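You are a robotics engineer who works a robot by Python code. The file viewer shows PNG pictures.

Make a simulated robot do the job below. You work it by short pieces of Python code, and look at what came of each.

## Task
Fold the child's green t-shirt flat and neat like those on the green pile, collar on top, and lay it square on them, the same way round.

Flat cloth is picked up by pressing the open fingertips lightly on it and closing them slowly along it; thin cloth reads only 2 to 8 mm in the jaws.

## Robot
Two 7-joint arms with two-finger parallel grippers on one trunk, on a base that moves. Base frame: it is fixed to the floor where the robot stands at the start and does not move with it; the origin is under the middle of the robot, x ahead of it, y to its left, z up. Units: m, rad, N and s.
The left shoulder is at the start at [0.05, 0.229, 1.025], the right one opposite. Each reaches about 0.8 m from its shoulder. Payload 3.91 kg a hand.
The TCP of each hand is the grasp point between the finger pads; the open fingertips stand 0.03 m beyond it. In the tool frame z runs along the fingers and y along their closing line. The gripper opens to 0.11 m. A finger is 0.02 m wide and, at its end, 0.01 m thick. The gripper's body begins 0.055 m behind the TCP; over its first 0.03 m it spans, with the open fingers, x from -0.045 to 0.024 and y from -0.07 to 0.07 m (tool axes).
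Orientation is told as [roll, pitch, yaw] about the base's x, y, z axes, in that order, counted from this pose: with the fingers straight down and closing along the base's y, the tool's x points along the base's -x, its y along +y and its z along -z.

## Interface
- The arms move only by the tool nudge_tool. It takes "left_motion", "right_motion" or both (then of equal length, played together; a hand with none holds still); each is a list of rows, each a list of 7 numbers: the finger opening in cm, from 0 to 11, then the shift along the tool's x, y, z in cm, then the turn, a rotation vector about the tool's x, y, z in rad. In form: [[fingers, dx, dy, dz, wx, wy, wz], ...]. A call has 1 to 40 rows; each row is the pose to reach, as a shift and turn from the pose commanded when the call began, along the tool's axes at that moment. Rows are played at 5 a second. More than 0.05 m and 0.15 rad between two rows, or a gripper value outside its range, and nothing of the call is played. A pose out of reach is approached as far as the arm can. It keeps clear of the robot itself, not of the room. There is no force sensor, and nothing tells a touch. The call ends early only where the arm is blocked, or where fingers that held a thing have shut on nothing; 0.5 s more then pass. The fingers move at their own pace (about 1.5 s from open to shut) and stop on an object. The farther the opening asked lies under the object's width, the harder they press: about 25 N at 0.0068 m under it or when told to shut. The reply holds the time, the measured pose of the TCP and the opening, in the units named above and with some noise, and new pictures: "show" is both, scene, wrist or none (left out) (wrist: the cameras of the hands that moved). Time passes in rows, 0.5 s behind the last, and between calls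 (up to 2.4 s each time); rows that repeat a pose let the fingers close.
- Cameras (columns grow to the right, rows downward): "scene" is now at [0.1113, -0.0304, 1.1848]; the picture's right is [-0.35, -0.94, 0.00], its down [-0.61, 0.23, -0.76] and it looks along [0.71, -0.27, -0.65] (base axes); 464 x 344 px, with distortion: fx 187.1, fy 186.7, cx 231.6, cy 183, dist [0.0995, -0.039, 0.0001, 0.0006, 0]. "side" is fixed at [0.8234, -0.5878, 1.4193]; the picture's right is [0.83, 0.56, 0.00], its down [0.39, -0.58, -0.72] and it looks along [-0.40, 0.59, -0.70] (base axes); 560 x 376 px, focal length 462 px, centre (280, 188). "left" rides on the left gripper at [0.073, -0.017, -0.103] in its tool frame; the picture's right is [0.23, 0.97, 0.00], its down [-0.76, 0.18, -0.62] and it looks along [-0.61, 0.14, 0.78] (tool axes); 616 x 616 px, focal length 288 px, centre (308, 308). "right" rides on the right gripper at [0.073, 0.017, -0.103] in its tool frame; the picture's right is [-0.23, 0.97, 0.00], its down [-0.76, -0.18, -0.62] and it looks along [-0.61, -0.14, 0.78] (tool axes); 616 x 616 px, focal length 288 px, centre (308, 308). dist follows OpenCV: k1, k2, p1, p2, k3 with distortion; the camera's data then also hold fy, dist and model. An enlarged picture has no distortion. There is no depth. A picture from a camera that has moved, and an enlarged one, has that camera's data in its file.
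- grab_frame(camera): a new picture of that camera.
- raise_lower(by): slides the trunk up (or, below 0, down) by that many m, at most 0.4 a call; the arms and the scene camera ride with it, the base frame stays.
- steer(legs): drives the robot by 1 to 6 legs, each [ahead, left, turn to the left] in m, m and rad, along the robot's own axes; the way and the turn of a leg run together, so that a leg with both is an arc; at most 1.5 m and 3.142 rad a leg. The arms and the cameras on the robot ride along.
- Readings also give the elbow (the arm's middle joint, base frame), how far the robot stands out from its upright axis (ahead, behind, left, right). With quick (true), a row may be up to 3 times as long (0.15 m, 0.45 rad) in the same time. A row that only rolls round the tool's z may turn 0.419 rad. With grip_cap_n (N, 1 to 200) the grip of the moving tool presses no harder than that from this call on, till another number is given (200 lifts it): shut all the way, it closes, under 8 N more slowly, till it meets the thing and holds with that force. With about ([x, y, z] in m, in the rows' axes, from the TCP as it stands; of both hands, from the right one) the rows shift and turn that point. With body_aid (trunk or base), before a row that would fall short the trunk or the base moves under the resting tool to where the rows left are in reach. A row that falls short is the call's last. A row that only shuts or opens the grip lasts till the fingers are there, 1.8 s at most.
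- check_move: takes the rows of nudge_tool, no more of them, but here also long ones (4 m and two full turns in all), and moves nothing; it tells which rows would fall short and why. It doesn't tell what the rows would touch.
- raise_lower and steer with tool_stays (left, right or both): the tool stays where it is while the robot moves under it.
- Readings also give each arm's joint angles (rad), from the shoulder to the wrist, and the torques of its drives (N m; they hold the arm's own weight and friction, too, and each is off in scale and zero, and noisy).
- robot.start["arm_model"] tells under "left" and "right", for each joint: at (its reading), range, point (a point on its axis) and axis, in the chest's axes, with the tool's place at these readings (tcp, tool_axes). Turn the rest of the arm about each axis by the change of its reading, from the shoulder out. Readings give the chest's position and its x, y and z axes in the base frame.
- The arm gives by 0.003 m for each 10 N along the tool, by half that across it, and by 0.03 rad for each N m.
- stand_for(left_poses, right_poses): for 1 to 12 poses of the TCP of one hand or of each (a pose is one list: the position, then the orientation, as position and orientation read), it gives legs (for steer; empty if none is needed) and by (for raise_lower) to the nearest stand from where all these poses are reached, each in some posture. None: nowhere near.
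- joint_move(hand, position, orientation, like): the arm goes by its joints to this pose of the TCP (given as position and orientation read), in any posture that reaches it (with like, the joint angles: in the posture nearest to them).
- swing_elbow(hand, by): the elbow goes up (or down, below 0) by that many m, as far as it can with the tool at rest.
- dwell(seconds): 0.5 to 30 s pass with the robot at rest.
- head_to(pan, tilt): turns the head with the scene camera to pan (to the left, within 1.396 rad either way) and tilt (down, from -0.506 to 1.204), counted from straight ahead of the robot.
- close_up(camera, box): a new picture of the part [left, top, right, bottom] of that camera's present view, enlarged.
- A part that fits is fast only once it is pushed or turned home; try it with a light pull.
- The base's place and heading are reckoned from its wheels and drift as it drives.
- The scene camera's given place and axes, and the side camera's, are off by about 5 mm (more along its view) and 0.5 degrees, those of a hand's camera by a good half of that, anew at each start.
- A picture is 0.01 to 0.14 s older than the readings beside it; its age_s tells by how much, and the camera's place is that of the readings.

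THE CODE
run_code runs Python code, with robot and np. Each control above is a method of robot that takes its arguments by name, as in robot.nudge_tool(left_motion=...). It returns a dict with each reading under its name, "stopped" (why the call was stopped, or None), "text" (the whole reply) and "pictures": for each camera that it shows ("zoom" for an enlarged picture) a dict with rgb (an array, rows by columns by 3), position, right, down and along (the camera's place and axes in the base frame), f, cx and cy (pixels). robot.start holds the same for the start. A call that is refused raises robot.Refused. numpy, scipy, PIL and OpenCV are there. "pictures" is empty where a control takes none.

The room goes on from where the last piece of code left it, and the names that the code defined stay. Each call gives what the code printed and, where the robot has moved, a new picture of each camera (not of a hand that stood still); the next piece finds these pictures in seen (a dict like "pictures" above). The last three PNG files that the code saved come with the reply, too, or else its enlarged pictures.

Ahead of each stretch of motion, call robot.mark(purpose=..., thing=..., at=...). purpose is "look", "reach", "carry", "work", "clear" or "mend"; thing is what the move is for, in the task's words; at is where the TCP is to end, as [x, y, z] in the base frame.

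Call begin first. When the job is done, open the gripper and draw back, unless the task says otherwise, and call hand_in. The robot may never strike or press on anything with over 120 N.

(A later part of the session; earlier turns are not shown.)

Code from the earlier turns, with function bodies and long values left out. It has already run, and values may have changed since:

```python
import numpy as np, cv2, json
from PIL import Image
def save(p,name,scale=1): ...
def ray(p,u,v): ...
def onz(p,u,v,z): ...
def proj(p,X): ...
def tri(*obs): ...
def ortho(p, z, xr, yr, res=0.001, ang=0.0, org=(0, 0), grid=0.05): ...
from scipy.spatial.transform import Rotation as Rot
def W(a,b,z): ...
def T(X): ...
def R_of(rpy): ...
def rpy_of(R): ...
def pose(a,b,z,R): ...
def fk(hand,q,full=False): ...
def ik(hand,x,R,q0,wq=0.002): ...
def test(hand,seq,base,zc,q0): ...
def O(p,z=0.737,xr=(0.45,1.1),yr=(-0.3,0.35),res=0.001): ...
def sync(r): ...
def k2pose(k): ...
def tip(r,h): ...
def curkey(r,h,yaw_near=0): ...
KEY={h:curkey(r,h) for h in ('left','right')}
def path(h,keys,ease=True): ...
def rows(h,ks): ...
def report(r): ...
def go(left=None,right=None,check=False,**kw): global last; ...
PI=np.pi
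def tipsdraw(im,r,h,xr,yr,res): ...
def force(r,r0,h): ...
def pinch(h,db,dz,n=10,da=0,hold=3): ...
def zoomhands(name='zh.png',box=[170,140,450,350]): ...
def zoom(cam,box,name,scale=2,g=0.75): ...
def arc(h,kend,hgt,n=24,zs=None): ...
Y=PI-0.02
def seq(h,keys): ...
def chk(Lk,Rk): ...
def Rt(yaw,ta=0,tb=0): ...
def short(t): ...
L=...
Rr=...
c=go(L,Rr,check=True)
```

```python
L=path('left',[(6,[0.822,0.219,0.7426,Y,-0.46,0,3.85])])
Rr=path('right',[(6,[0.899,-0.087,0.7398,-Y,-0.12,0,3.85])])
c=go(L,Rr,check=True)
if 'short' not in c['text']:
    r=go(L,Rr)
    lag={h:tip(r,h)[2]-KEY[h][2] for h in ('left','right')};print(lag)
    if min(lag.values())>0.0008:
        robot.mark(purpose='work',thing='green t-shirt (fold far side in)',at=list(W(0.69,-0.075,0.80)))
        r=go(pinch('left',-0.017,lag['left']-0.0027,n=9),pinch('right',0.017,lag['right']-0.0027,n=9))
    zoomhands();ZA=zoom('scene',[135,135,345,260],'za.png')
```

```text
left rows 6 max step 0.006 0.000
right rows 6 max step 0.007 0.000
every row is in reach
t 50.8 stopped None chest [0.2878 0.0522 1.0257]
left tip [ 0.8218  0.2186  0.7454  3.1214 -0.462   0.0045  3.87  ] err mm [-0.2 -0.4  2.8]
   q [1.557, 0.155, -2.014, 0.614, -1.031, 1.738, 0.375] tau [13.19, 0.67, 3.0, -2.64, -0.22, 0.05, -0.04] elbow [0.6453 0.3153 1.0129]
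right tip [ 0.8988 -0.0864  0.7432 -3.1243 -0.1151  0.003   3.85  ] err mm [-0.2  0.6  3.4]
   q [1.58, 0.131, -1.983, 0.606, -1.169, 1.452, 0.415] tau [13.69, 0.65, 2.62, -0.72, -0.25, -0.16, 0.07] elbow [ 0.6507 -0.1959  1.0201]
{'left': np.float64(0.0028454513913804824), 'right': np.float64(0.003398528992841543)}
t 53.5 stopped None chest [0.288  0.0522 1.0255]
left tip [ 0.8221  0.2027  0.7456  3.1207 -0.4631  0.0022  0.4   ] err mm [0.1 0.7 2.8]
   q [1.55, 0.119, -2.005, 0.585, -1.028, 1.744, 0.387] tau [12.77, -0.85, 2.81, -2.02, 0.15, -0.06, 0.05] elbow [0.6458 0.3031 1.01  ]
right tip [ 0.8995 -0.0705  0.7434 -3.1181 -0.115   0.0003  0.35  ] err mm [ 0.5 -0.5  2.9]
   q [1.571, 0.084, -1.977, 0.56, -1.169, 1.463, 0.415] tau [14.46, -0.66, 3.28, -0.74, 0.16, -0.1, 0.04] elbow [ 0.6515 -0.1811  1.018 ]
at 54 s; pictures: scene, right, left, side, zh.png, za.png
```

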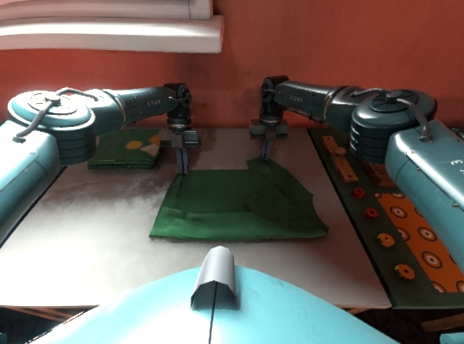

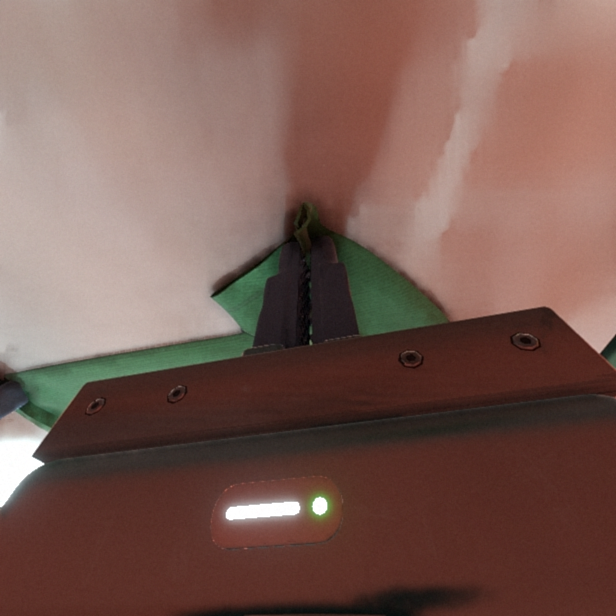

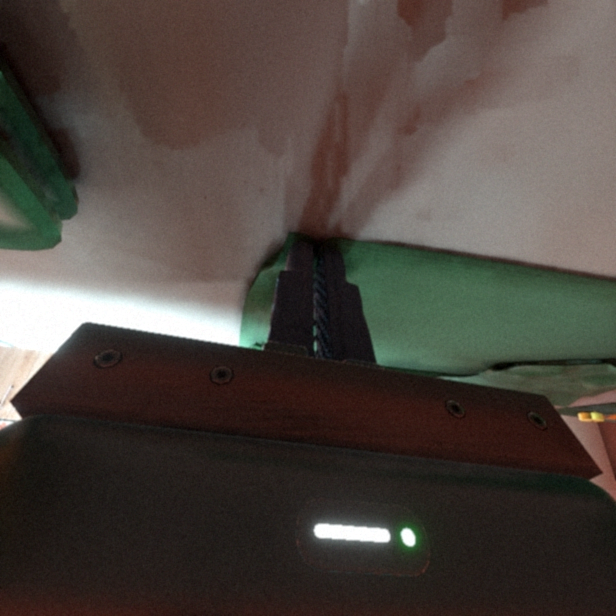

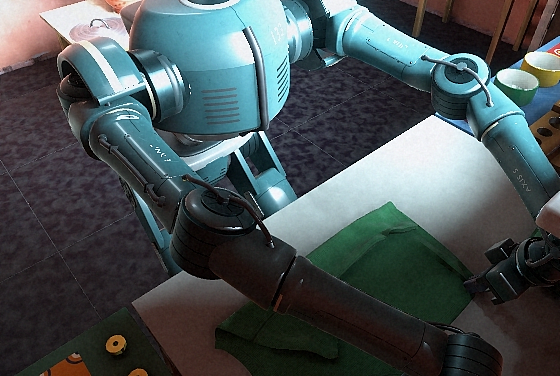

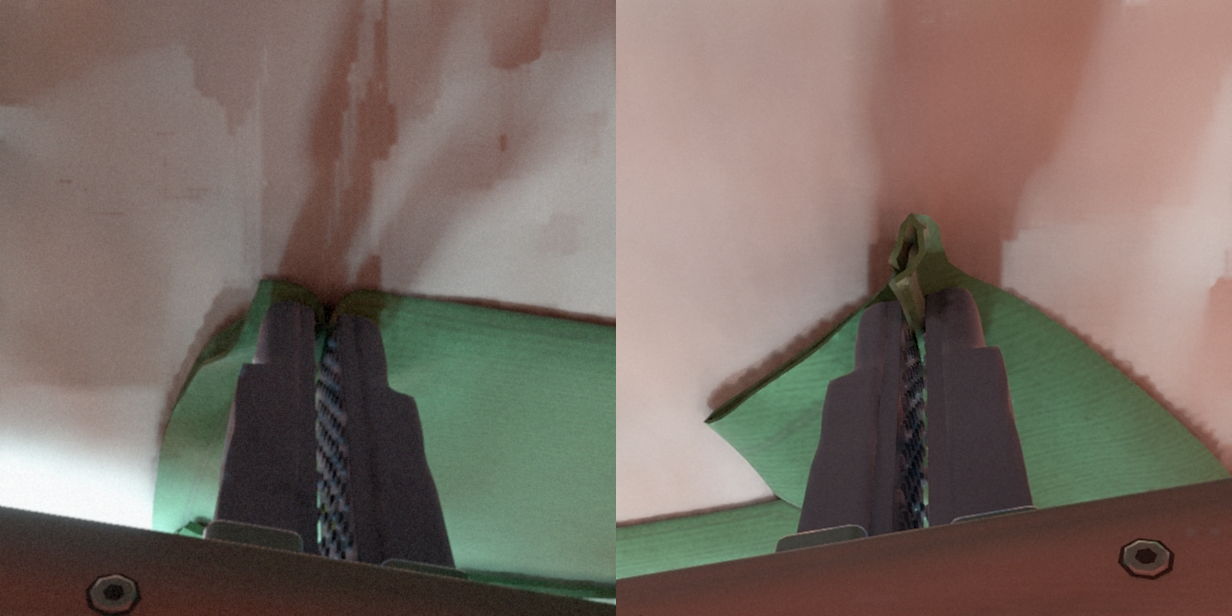

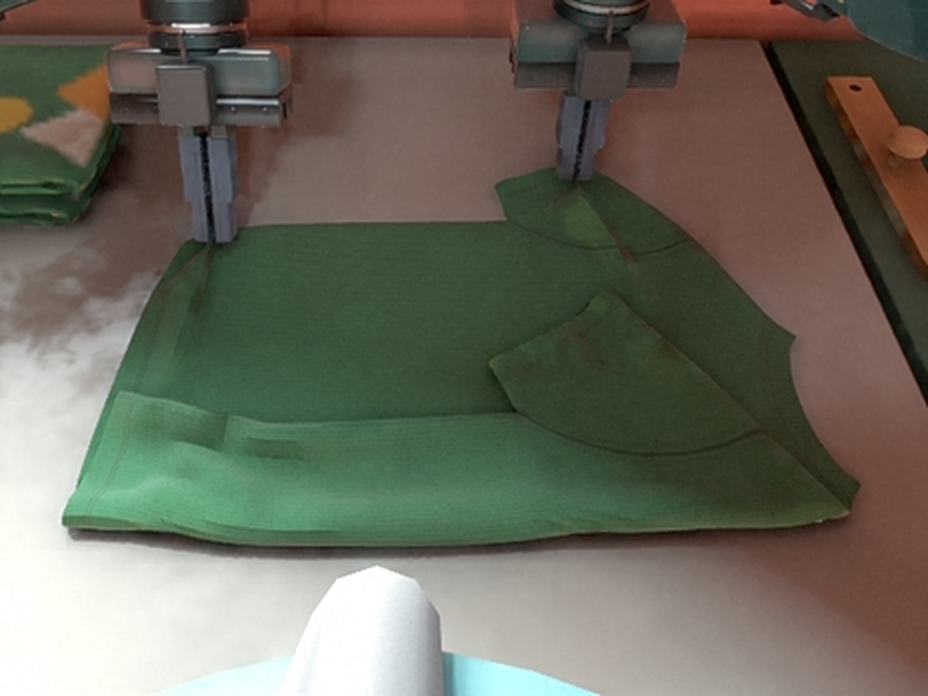

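```python
L=path('left',[(4,[0.816,0.204,0.759,Y,-0.27,0,0]),(9,[0.797,0.208,0.777,Y,0.15,0,0]),(14,[0.772,0.211,0.782,Y,0.6,0,0]),(20,[0.750,0.213,0.772,Y,1.05,0,0])])
Rr=path('right',[(4,[0.892,-0.071,0.773,-Y,-0.03,0,0]),(9,[0.845,-0.074,0.823,-Y,0.15,0,0]),(14,[0.775,-0.077,0.833,-Y,0.38,0,0]),(20,[0.708,-0.079,0.797,-Y,0.6,0,0])])
c=go(L,Rr,check=True)
if 'short' not in c['text']:
    r=go(L,Rr);zoomhands(box=[120,60,500,350]);ZS=zoom('side',[200,170,540,376],'zs.png');ZA=zoom('scene',[135,135,345,260],'za.png')
```

```text
left rows 20 max step 0.008 0.099
right rows 20 max step 0.018 0.049
left hand would fall short: row 19, 20 (row 19: joint 3, 5 at its end (1 is at the shoulder); short by 0.005 m and 0.052 rad; another posture of the arm reaches the last pose; with body_aid the robot looks for a place from which the rows are in reach)
at 54 s; pictures: scene, side
```

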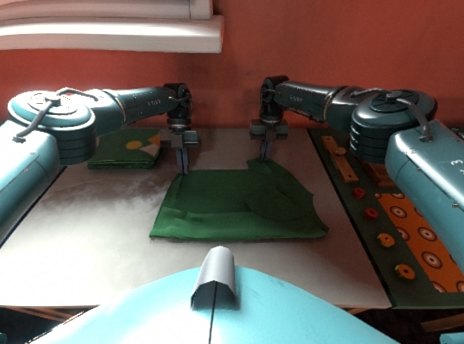

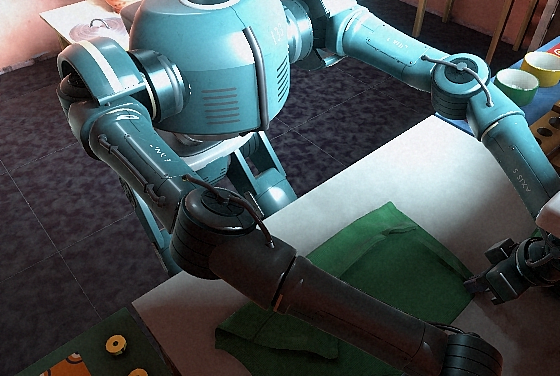

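```python
for te in (0.95,0.9,0.85):
    L=path('left',[(4,[0.816,0.204,0.759,Y,-0.27,0,0]),(9,[0.797,0.208,0.777,Y,0.15,0,0]),(14,[0.772,0.211,0.782,Y,0.57,0,0]),(20,[0.750,0.213,0.772,Y,te,0,0])])
    c=go(L,Rr,check=True)
    if 'short' not in c['text']:
        r=go(L,Rr);zoomhands(box=[120,60,500,350]);ZS=zoom('side',[200,170,540,376],'zs.png');ZA=zoom('scene',[135,135,345,260],'za.png')
        break
```

```text
left rows 20 max step 0.008 0.092
right rows 20 max step 0.018 0.049
every row is in reach
t 58.0 stopped None chest [0.2887 0.0523 1.0242]
left tip [ 0.7504  0.2134  0.7717  3.1138  0.9492 -0.0074  0.37  ] err mm [ 0.4  0.4 -0.3]
   q [1.925, 0.541, -2.491, 2.342, -2.864, 1.295, 2.255] tau [10.47, -0.91, 4.43, 0.21, -0.5, 0.63, 0.0] elbow [0.5959 0.4334 1.1039]
right tip [ 0.7077 -0.0783  0.7971 -3.1252  0.5971  0.0001  0.35  ] err mm [-0.3  0.7  0.1]
   q [2.025, 0.614, -2.222, 2.374, -2.22, 1.187, 1.923] tau [10.92, -0.98, 5.73, -0.04, -0.31, 0.34, -0.04] elbow [ 0.5838 -0.3397  1.128 ]
at 58 s; pictures: scene, right, left, side, zh.png, zs.png, za.png
```

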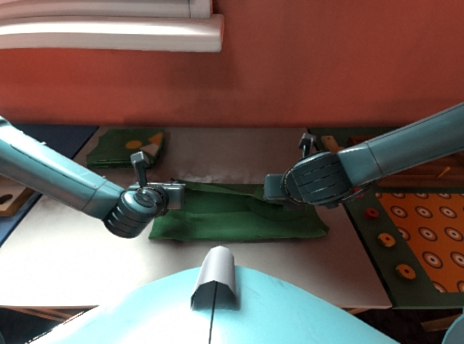

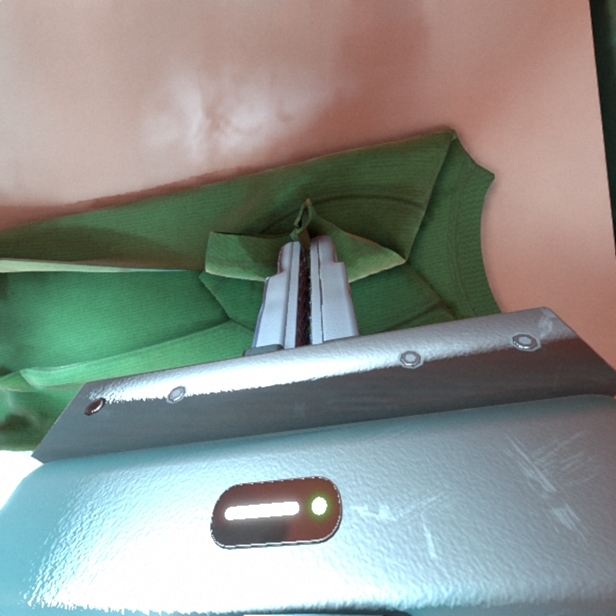

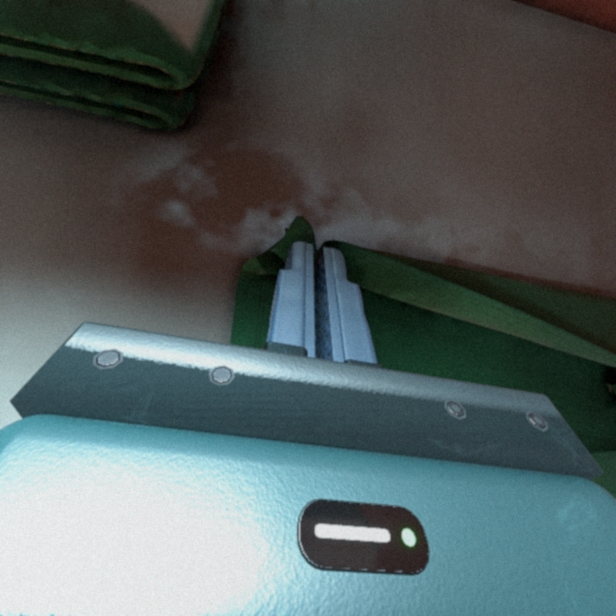

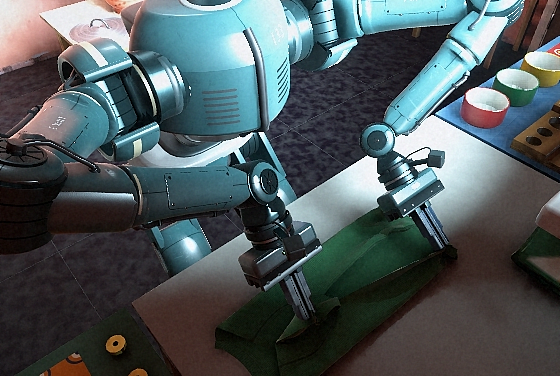

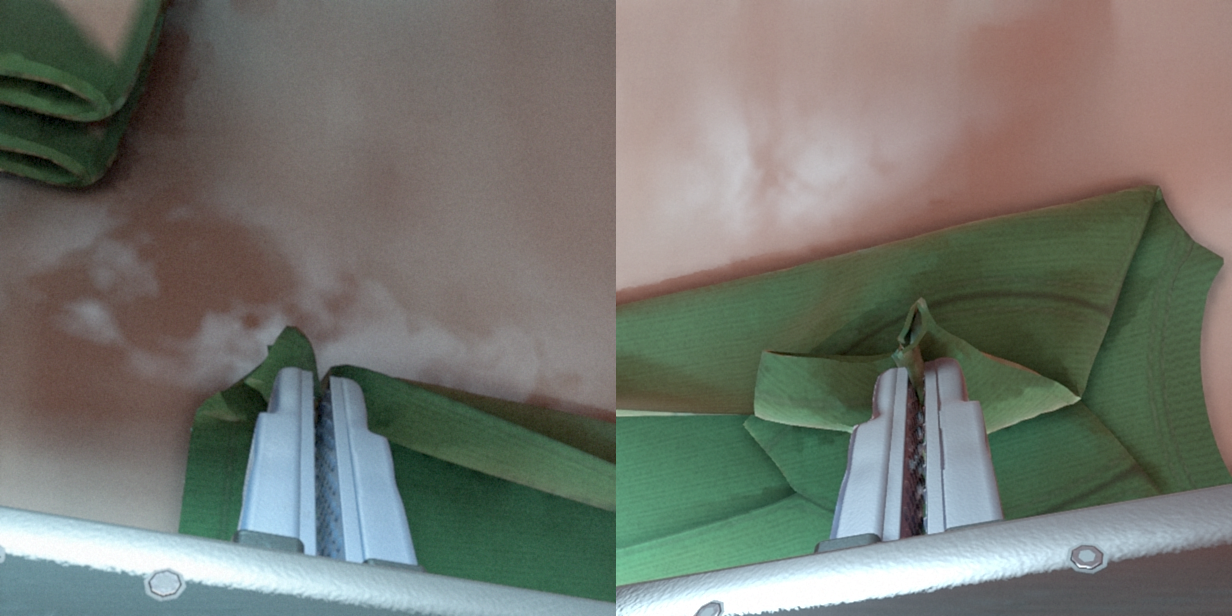

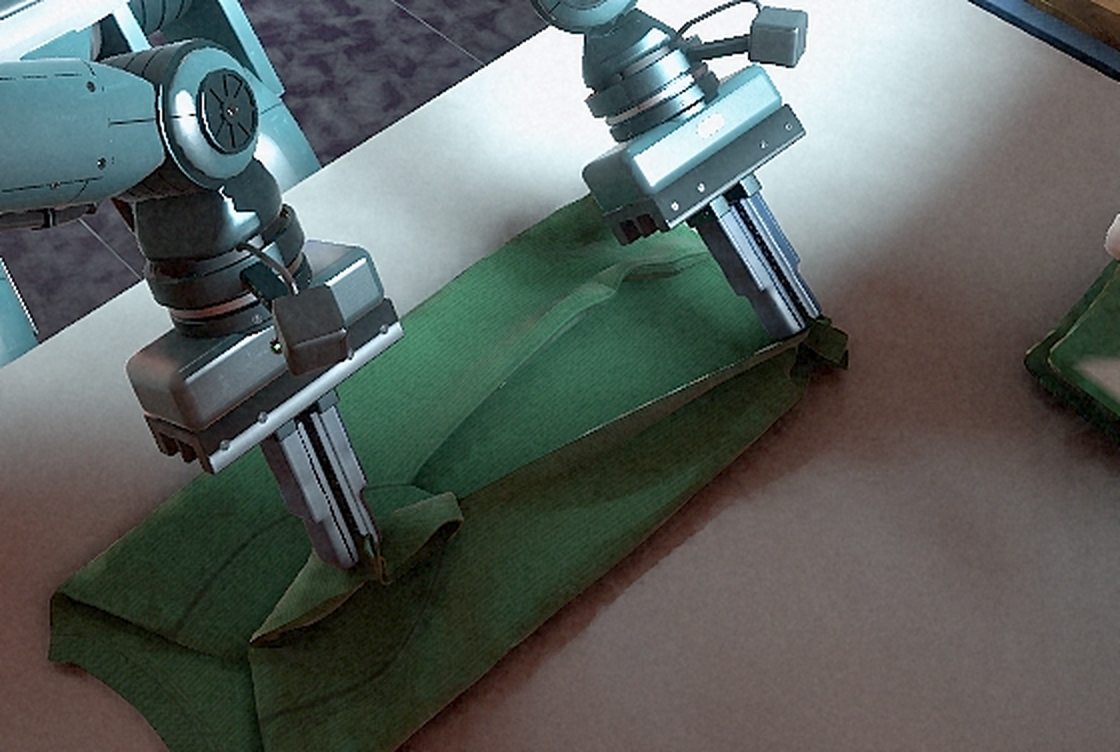

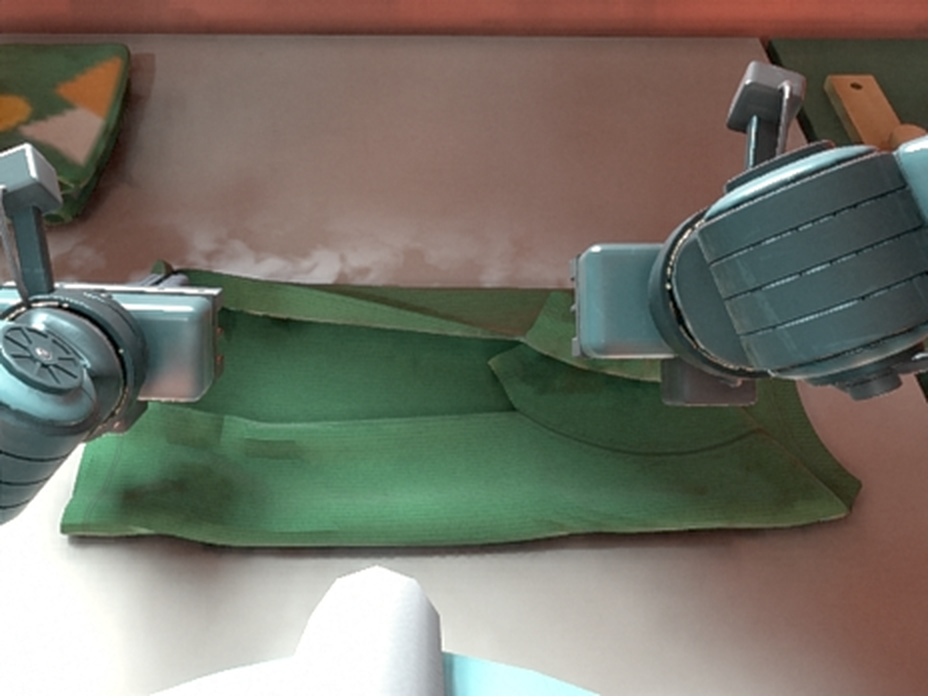

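```python
def calib(p,du,dv):
    q=dict(p);d=np.array(p['along']);rt=np.array(p['right']);dn=np.array(p['down'])
    # observed = predicted + (du,dv) near the fingertips: turn the camera to match
    w=(-du/288.4)*dn+(dv/288.4)*rt
    Rm=Rot.from_rotvec(w).as_matrix()
    q['along'],q['right'],q['down']=Rm@d,Rm@rt,Rm@dn
    return q
OFF={'left':(5.6,-0.5),'right':(-2,-7.8)}
def cam(h): return calib(robot.grab_frame(camera=h)['pictures'][h],*OFF[h])
gl,gr=cam('left'),cam('right')
for h,g in (('left',gl),('right',gr)):
    R=R_of(r[h+'_orientation']);x=np.array(r[h+'_position'])+0.03*R[:,2]
    print(h,proj(g,x+R@np.array([0.01,0,0])))
xr=(0.56,0.88)
Image.fromarray(np.vstack([O(gr,z=0.747,xr=xr,yr=(-0.25,0.35),res=0.0006),O(ZS,z=0.743,xr=xr,yr=(-0.25,0.35),res=0.0006)])).save('o1.png')
Image.fromarray(O(gl,z=0.747,xr=(0.68,1.05),yr=(0.0,0.55),res=0.0006)).save('o2.png')
```

```text
left [[317.3906 245.612 ]]
right [[305.046  240.3366]]
at 58 s; pictures: o1.png, o2.png
```

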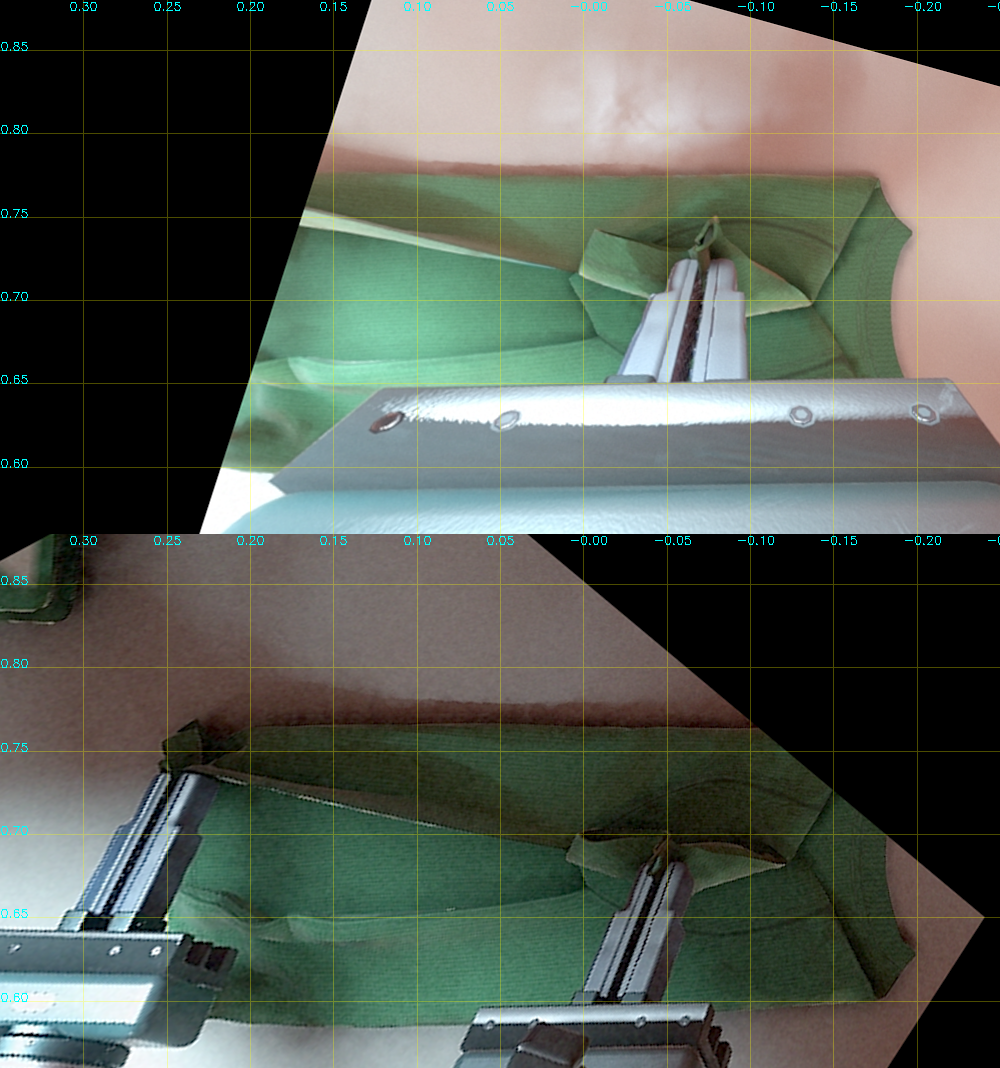

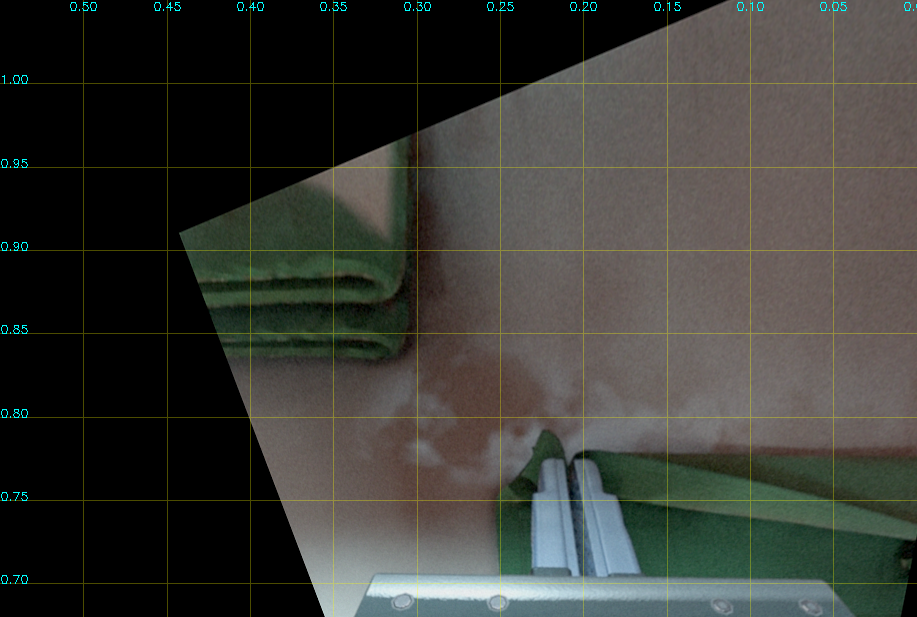

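```python
ZS=zoom('side',[405,225,485,305],'zs.png',2,0.55)
ZL=zoom('left',[215,190,415,350],'zl.png',1.6,0.5)
```

```text
at 58 s; pictures: zs.png, zl.png
```

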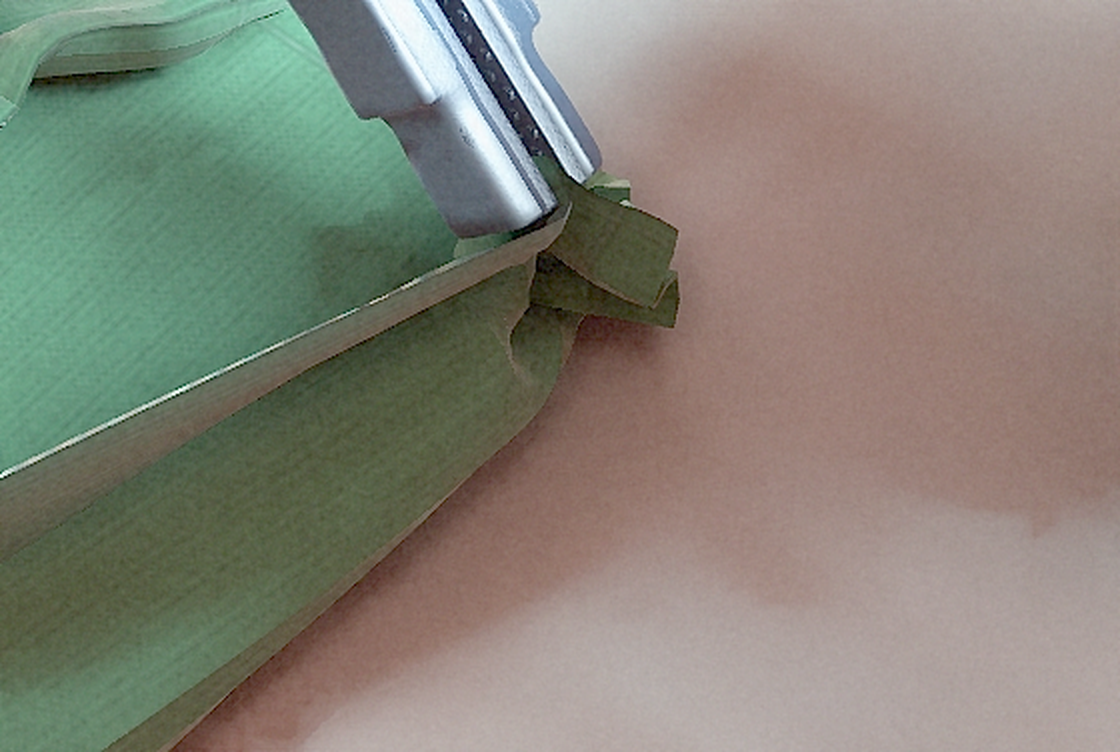

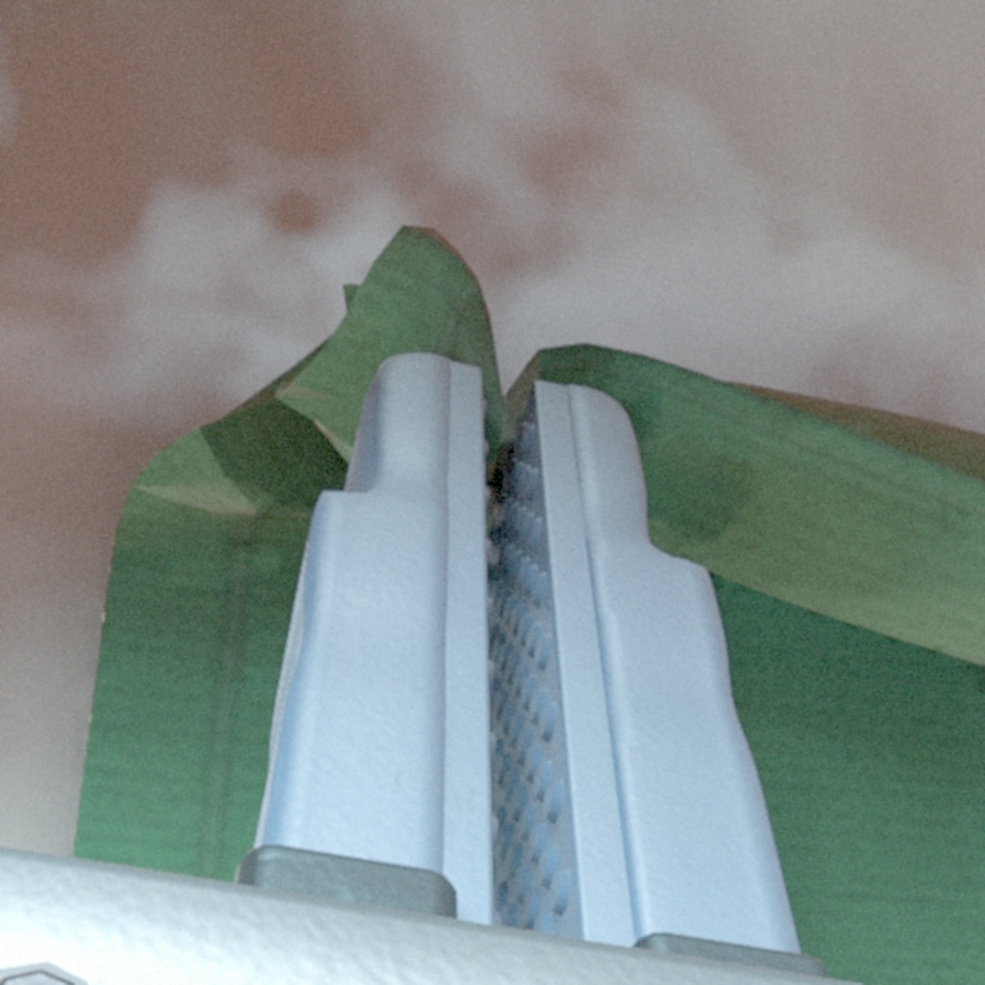

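```python
for te in (0.92,0.87,0.82,0.75):
    L=path('left',[(5,[0.727,0.216,0.772,Y,te,0,0])])
    L=np.vstack([L,[[0.725,0.216,0.772,Y,te,0,1.2],[0.722,0.216,0.772,Y,te-0.01,0,2.2],[0.718,0.216,0.772,Y,te-0.03,0,3.0],[0.712,0.216,0.774,Y,te-0.06,0,3.4],[0.705,0.216,0.778,Y,te-0.1,0,3.4],[0.698,0.216,0.784,Y,te-0.15,0,3.4],[0.694,0.216,0.788,Y,te-0.19,0,3.4]]])
    Rr=path('right',[(5,[0.688,-0.08,0.785,-Y,0.55,0,0])])
    Rr=np.vstack([Rr,[[0.685,-0.08,0.783,-Y,0.53,0,1.2],[0.680,-0.08,0.781,-Y,0.50,0,2.2],[0.672,-0.08,0.779,-Y,0.46,0,3.0],[0.660,-0.08,0.778,-Y,0.40,0,3.4],[0.646,-0.08,0.779,-Y,0.33,0,3.4],[0.632,-0.08,0.783,-Y,0.26,0,3.4],[0.624,-0.08,0.788,-Y,0.22,0,3.4]]])
    c=go(L,Rr,check=True)
    if 'short' not in c['text']:
        r=go(L,Rr);ZS=zoom('side',[200,170,540,376],'zs.png',2,0.6);ZS2=zoom('side',[385,205,485,305],'zs2.png',2,0.55)
        break
```

```text
left rows 12 max step 0.009 0.050
right rows 12 max step 0.013 0.070
every row is in reach
t 61.1 stopped None chest [0.2887 0.0522 1.0244]
left tip [0.6934 0.2161 0.7882 3.1238 0.7262 0.0016 3.41  ] err mm [-0.6  0.1  0.2]
   q [1.854, 0.773, -2.197, 2.494, -2.538, 1.342, 1.922] tau [8.98, -0.15, 5.28, 0.02, -0.57, 0.28, -0.02] elbow [0.5614 0.489  1.0781]
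right tip [ 0.6231 -0.0797  0.7888 -3.1219  0.217   0.0023  3.37  ] err mm [-0.9  0.3  0.8]
   q [2.065, 0.656, -2.159, 2.414, -1.737, 1.133, 1.719] tau [9.96, -0.75, 5.41, -0.59, -0.07, 0.14, 0.01] elbow [ 0.5731 -0.3501  1.1362]
at 61 s; pictures: scene, right, left, side, zs.png, zs2.png
```

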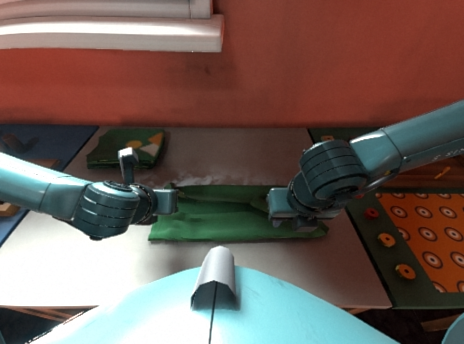

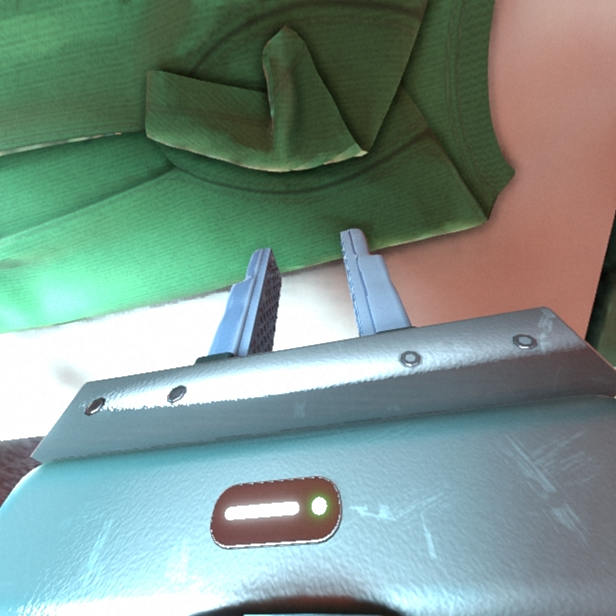

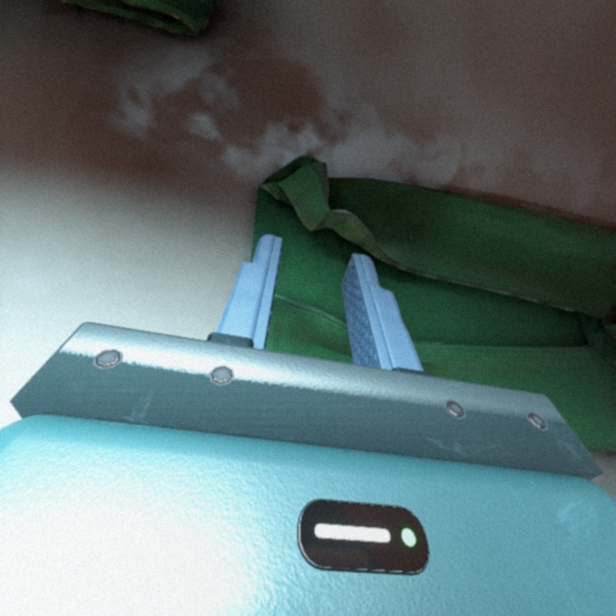

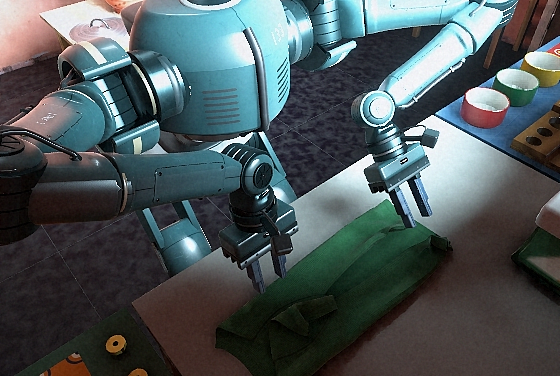

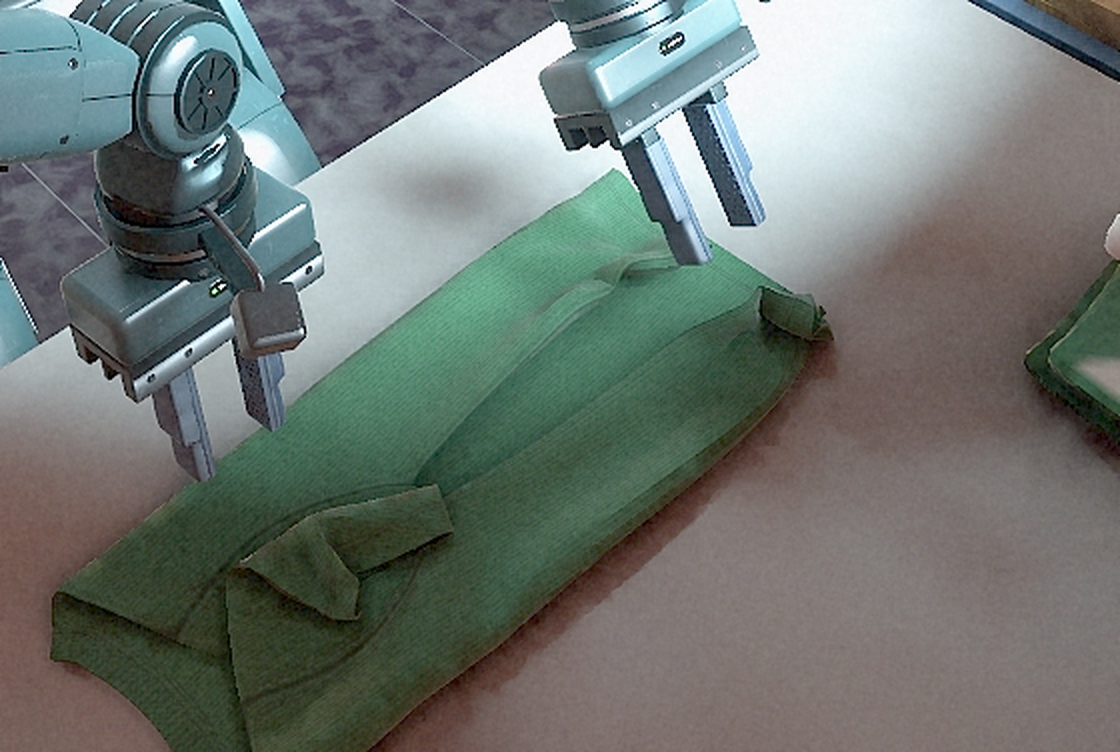

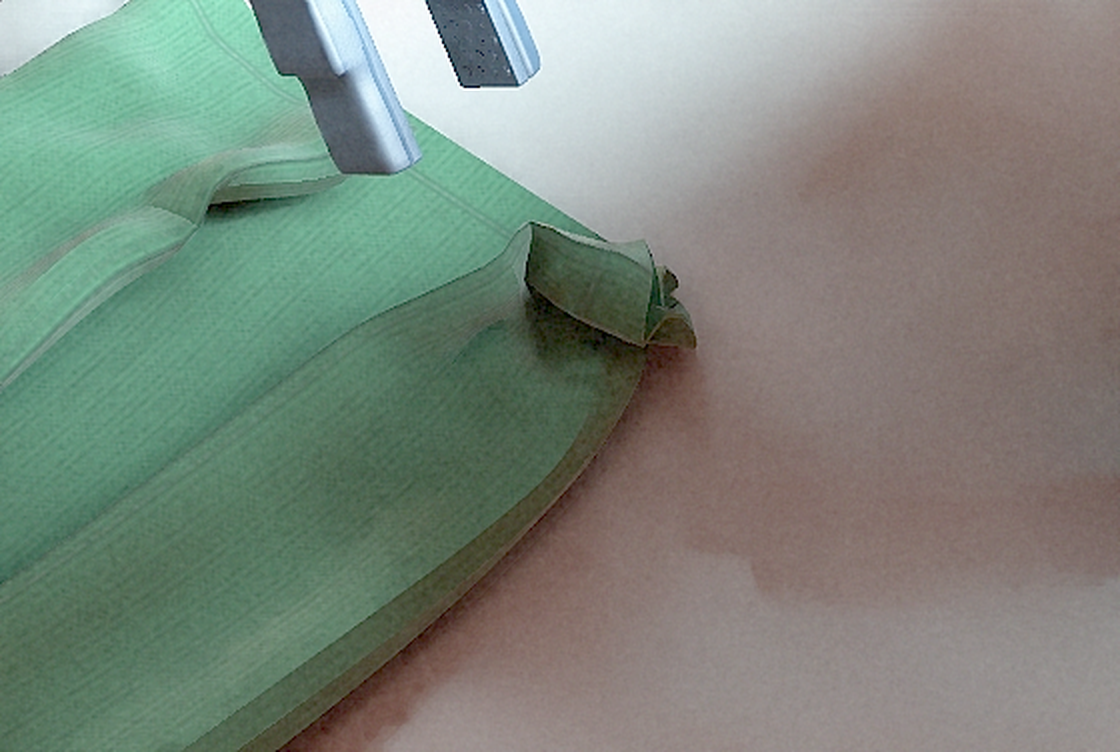

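```python
ZL=calib(zoom('left',[225,120,405,300],'zl.png',1.6,0.5),*OFF['left'])
ZR=calib(zoom('right',[120,0,440,240],'zr.png',1.6,0.7),*OFF['right'])
ZS3=zoom('side',[255,275,365,365],'zs.png',2,0.5)
```

```text
at 61 s; pictures: zl.png, zr.png, zs.png
```

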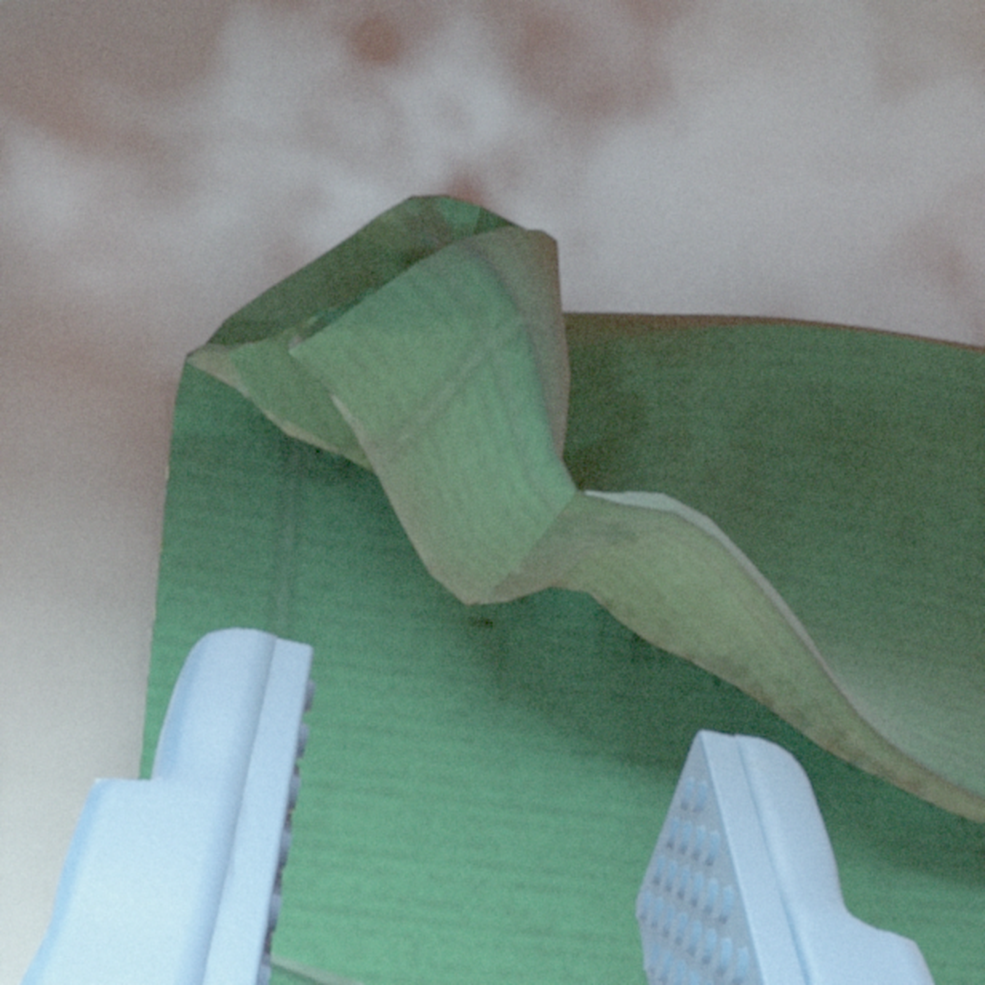

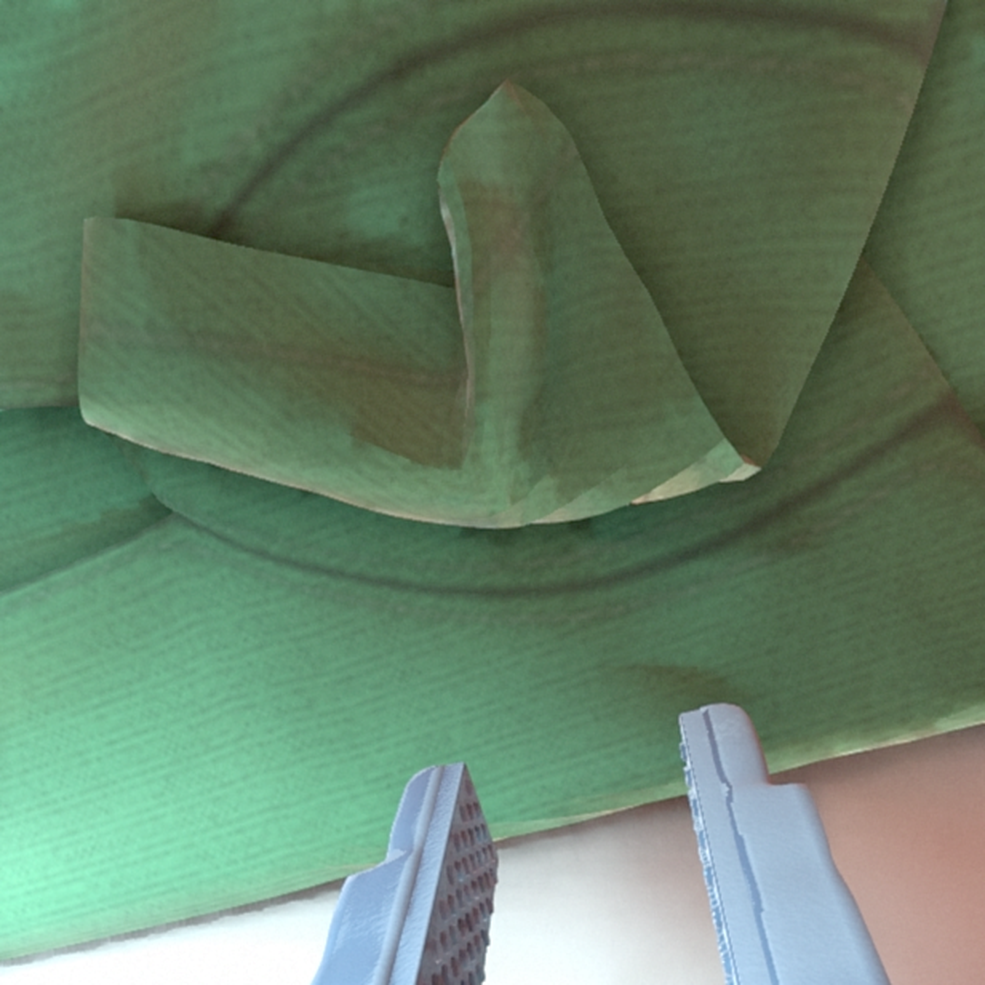

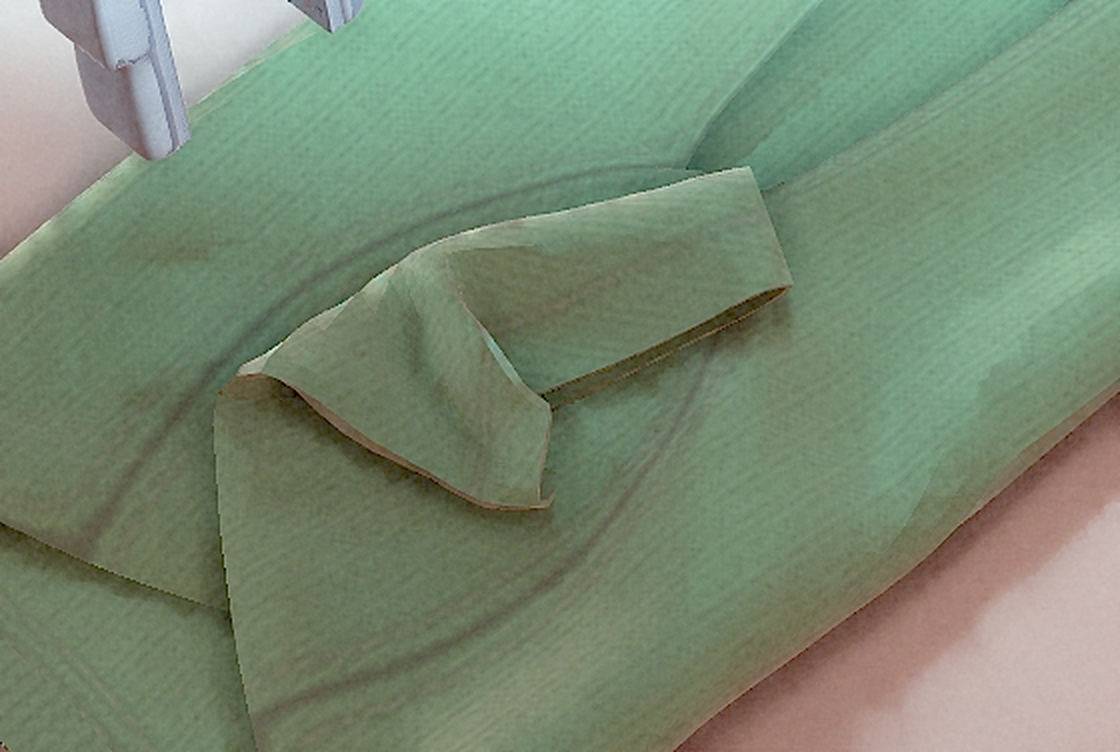

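```python
def corner(r,h,dx,side):
    R=R_of(r[h+'_orientation']);x=np.array(r[h+'_position'])+0.03*R[:,2];w=r[h+'_gripper_width']/2
    return x+R@np.array([dx,side*w,0])
obsS=[(ZS3,(190/2,140/2),corner(r,'right',0.01,1)),(ZS2,(422/2,160/2),corner(r,'left',0.01,1)),(ZS2,(517/2,87/2),corner(r,'left',0.01,-1)),(ZS2,(460/2,85/2),corner(r,'left',-0.01,-1))]
offs=[]
for p,uv,X in obsS:
    o,d=ray(p,*uv);e=(X-o)-d*((X-o)@d);offs.append(e);print(T(X),T(e))
offR=offs[0];offL=np.mean(offs[1:],0)
def sh(p,o): q=dict(p);q['position']=np.array(p['position'])+o;return q
for nm,a,b in [('tip',(505,82),(548,505)),('ridge top',(440,175),(550,405)),('cuff low',(86,218),(792,286)),('crease L',(82,415),(750,168)),('crease R',(760,467),(238,372)),('crease mid',(500,525),(415,252)),('seam R',(928,60),(255,722)),('cross',(860,258),(228,612))]:
    X,e=tri((ZR,a[0]/1.6,a[1]/1.6),(sh(ZS3,offR),b[0]/2,b[1]/2));print(nm,T(X),e)
for nm,a,b in [('crease top',(580,492),(528,283)),('crease low',(470,603),(532,222)),('corner',(555,240),(647,345)),('hem pt',(290,348),(645,240)),('outer',(430,197),(695,347)),('foldend',(187,357),(672,270))]:
    X,e=tri((ZL,a[0]/1.6,a[1]/1.6),(sh(ZS2,offL),b[0]/2,b[1]/2));print(nm,T(X),e)
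```

```text
[ 0.6332 -0.0964  0.791 ] [ 0.006  -0.0011 -0.0036]
[0.7006 0.1988 0.7946] [ 0.0066  0.0027 -0.0004]
[0.7011 0.2329 0.795 ] [ 0.0064  0.0016 -0.0012]
[0.6861 0.2333 0.7818] [ 0.0061  0.0007 -0.002 ]
tip [ 0.721  -0.0857  0.7642] [0.0014, 0.0014]
ridge top [ 0.7103 -0.0752  0.7736] [0.0009, 0.0009]
cuff low [ 0.7186 -0.0198  0.7653] [0.001, 0.001]
crease L [ 0.6949 -0.0073  0.765 ] [0.0008, 0.0008]
crease R [ 0.6665 -0.1147  0.7722] [0.002, 0.002]
crease mid [ 0.6661 -0.0709  0.7659] [0.0021, 0.0021]
seam R [ 0.7136 -0.1483  0.7519] [0.001, 0.001]
cross [ 0.6926 -0.1379  0.7478] [0.0013, 0.0013]
crease top [0.731  0.2083 0.7683] [0.0005, 0.0005]
crease low [0.7184 0.2203 0.7704] [0.0027, 0.0027]
corner [0.7596 0.2155 0.7667] [0.0001, 0.0001]
hem pt [0.7405 0.2419 0.7672] [0.0006, 0.0006]
outer [0.7652 0.2298 0.7597] [0.0003, 0.0003]
foldend [0.7448 0.2545 0.75  ] [0.0008, 0.0008]
at 61 s; pictures: none, as the robot has not moved
```

```python
robot.mark(purpose='mend',thing='green t-shirt (lay sleeve end and hem corner flat)',at=list(W(0.755,-0.078,0.773)))
L=path('left',[(5,[0.715,0.213,0.797,Y,0.5,0,1.5]),(12,[0.785,0.208,0.790,Y,0.12,0,0]),(18,[0.792,0.210,0.759,Y,-0.1,0,0])])
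Rr=path('right',[(5,[0.66,-0.079,0.797,-Y+0.4,0.12,0,1.5]),(13,[0.745,-0.078,0.785,-PI/2-0.2,-0.15,0,0]),(18,[0.748,-0.078,0.7437,-PI/2,-0.2,0,0])])
c=go(L,Rr,check=True)
if 'short' not in c['text']:
    r=go(L,Rr);ZS=zoom('side',[240,200,500,376],'zs.png',2,0.6);ZA=zoom('scene',[135,135,345,260],'za.png')
```

```text
left rows 18 max step 0.015 0.061
right rows 18 max step 0.015 0.147
every row is in reach
t 65.2 stopped None chest [0.2883 0.0521 1.0243]
left tip [ 0.792   0.2099  0.759   3.1255 -0.096  -0.0014  0.    ] err mm [ 0.  -0.1  0. ]
   q [1.761, 0.494, -2.016, 1.443, -1.272, 1.309, 0.827] tau [13.74, 0.33, 6.13, -1.82, -0.12, 0.13, 0.07] elbow [0.6134 0.4155 1.0691]
right tip [ 0.7484 -0.0775  0.7467 -1.5697 -0.194   0.0028  0.    ] err mm [0.4 0.5 3. ]
   q [1.737, 0.496, -2.009, 1.545, -1.236, 1.326, -0.625] tau [11.2, -1.22, 5.35, -0.57, -0.08, -0.24, 0.03] elbow [ 0.6204 -0.3052  1.0622]
at 65 s; pictures: scene, right, left, side, zs.png, za.png
```

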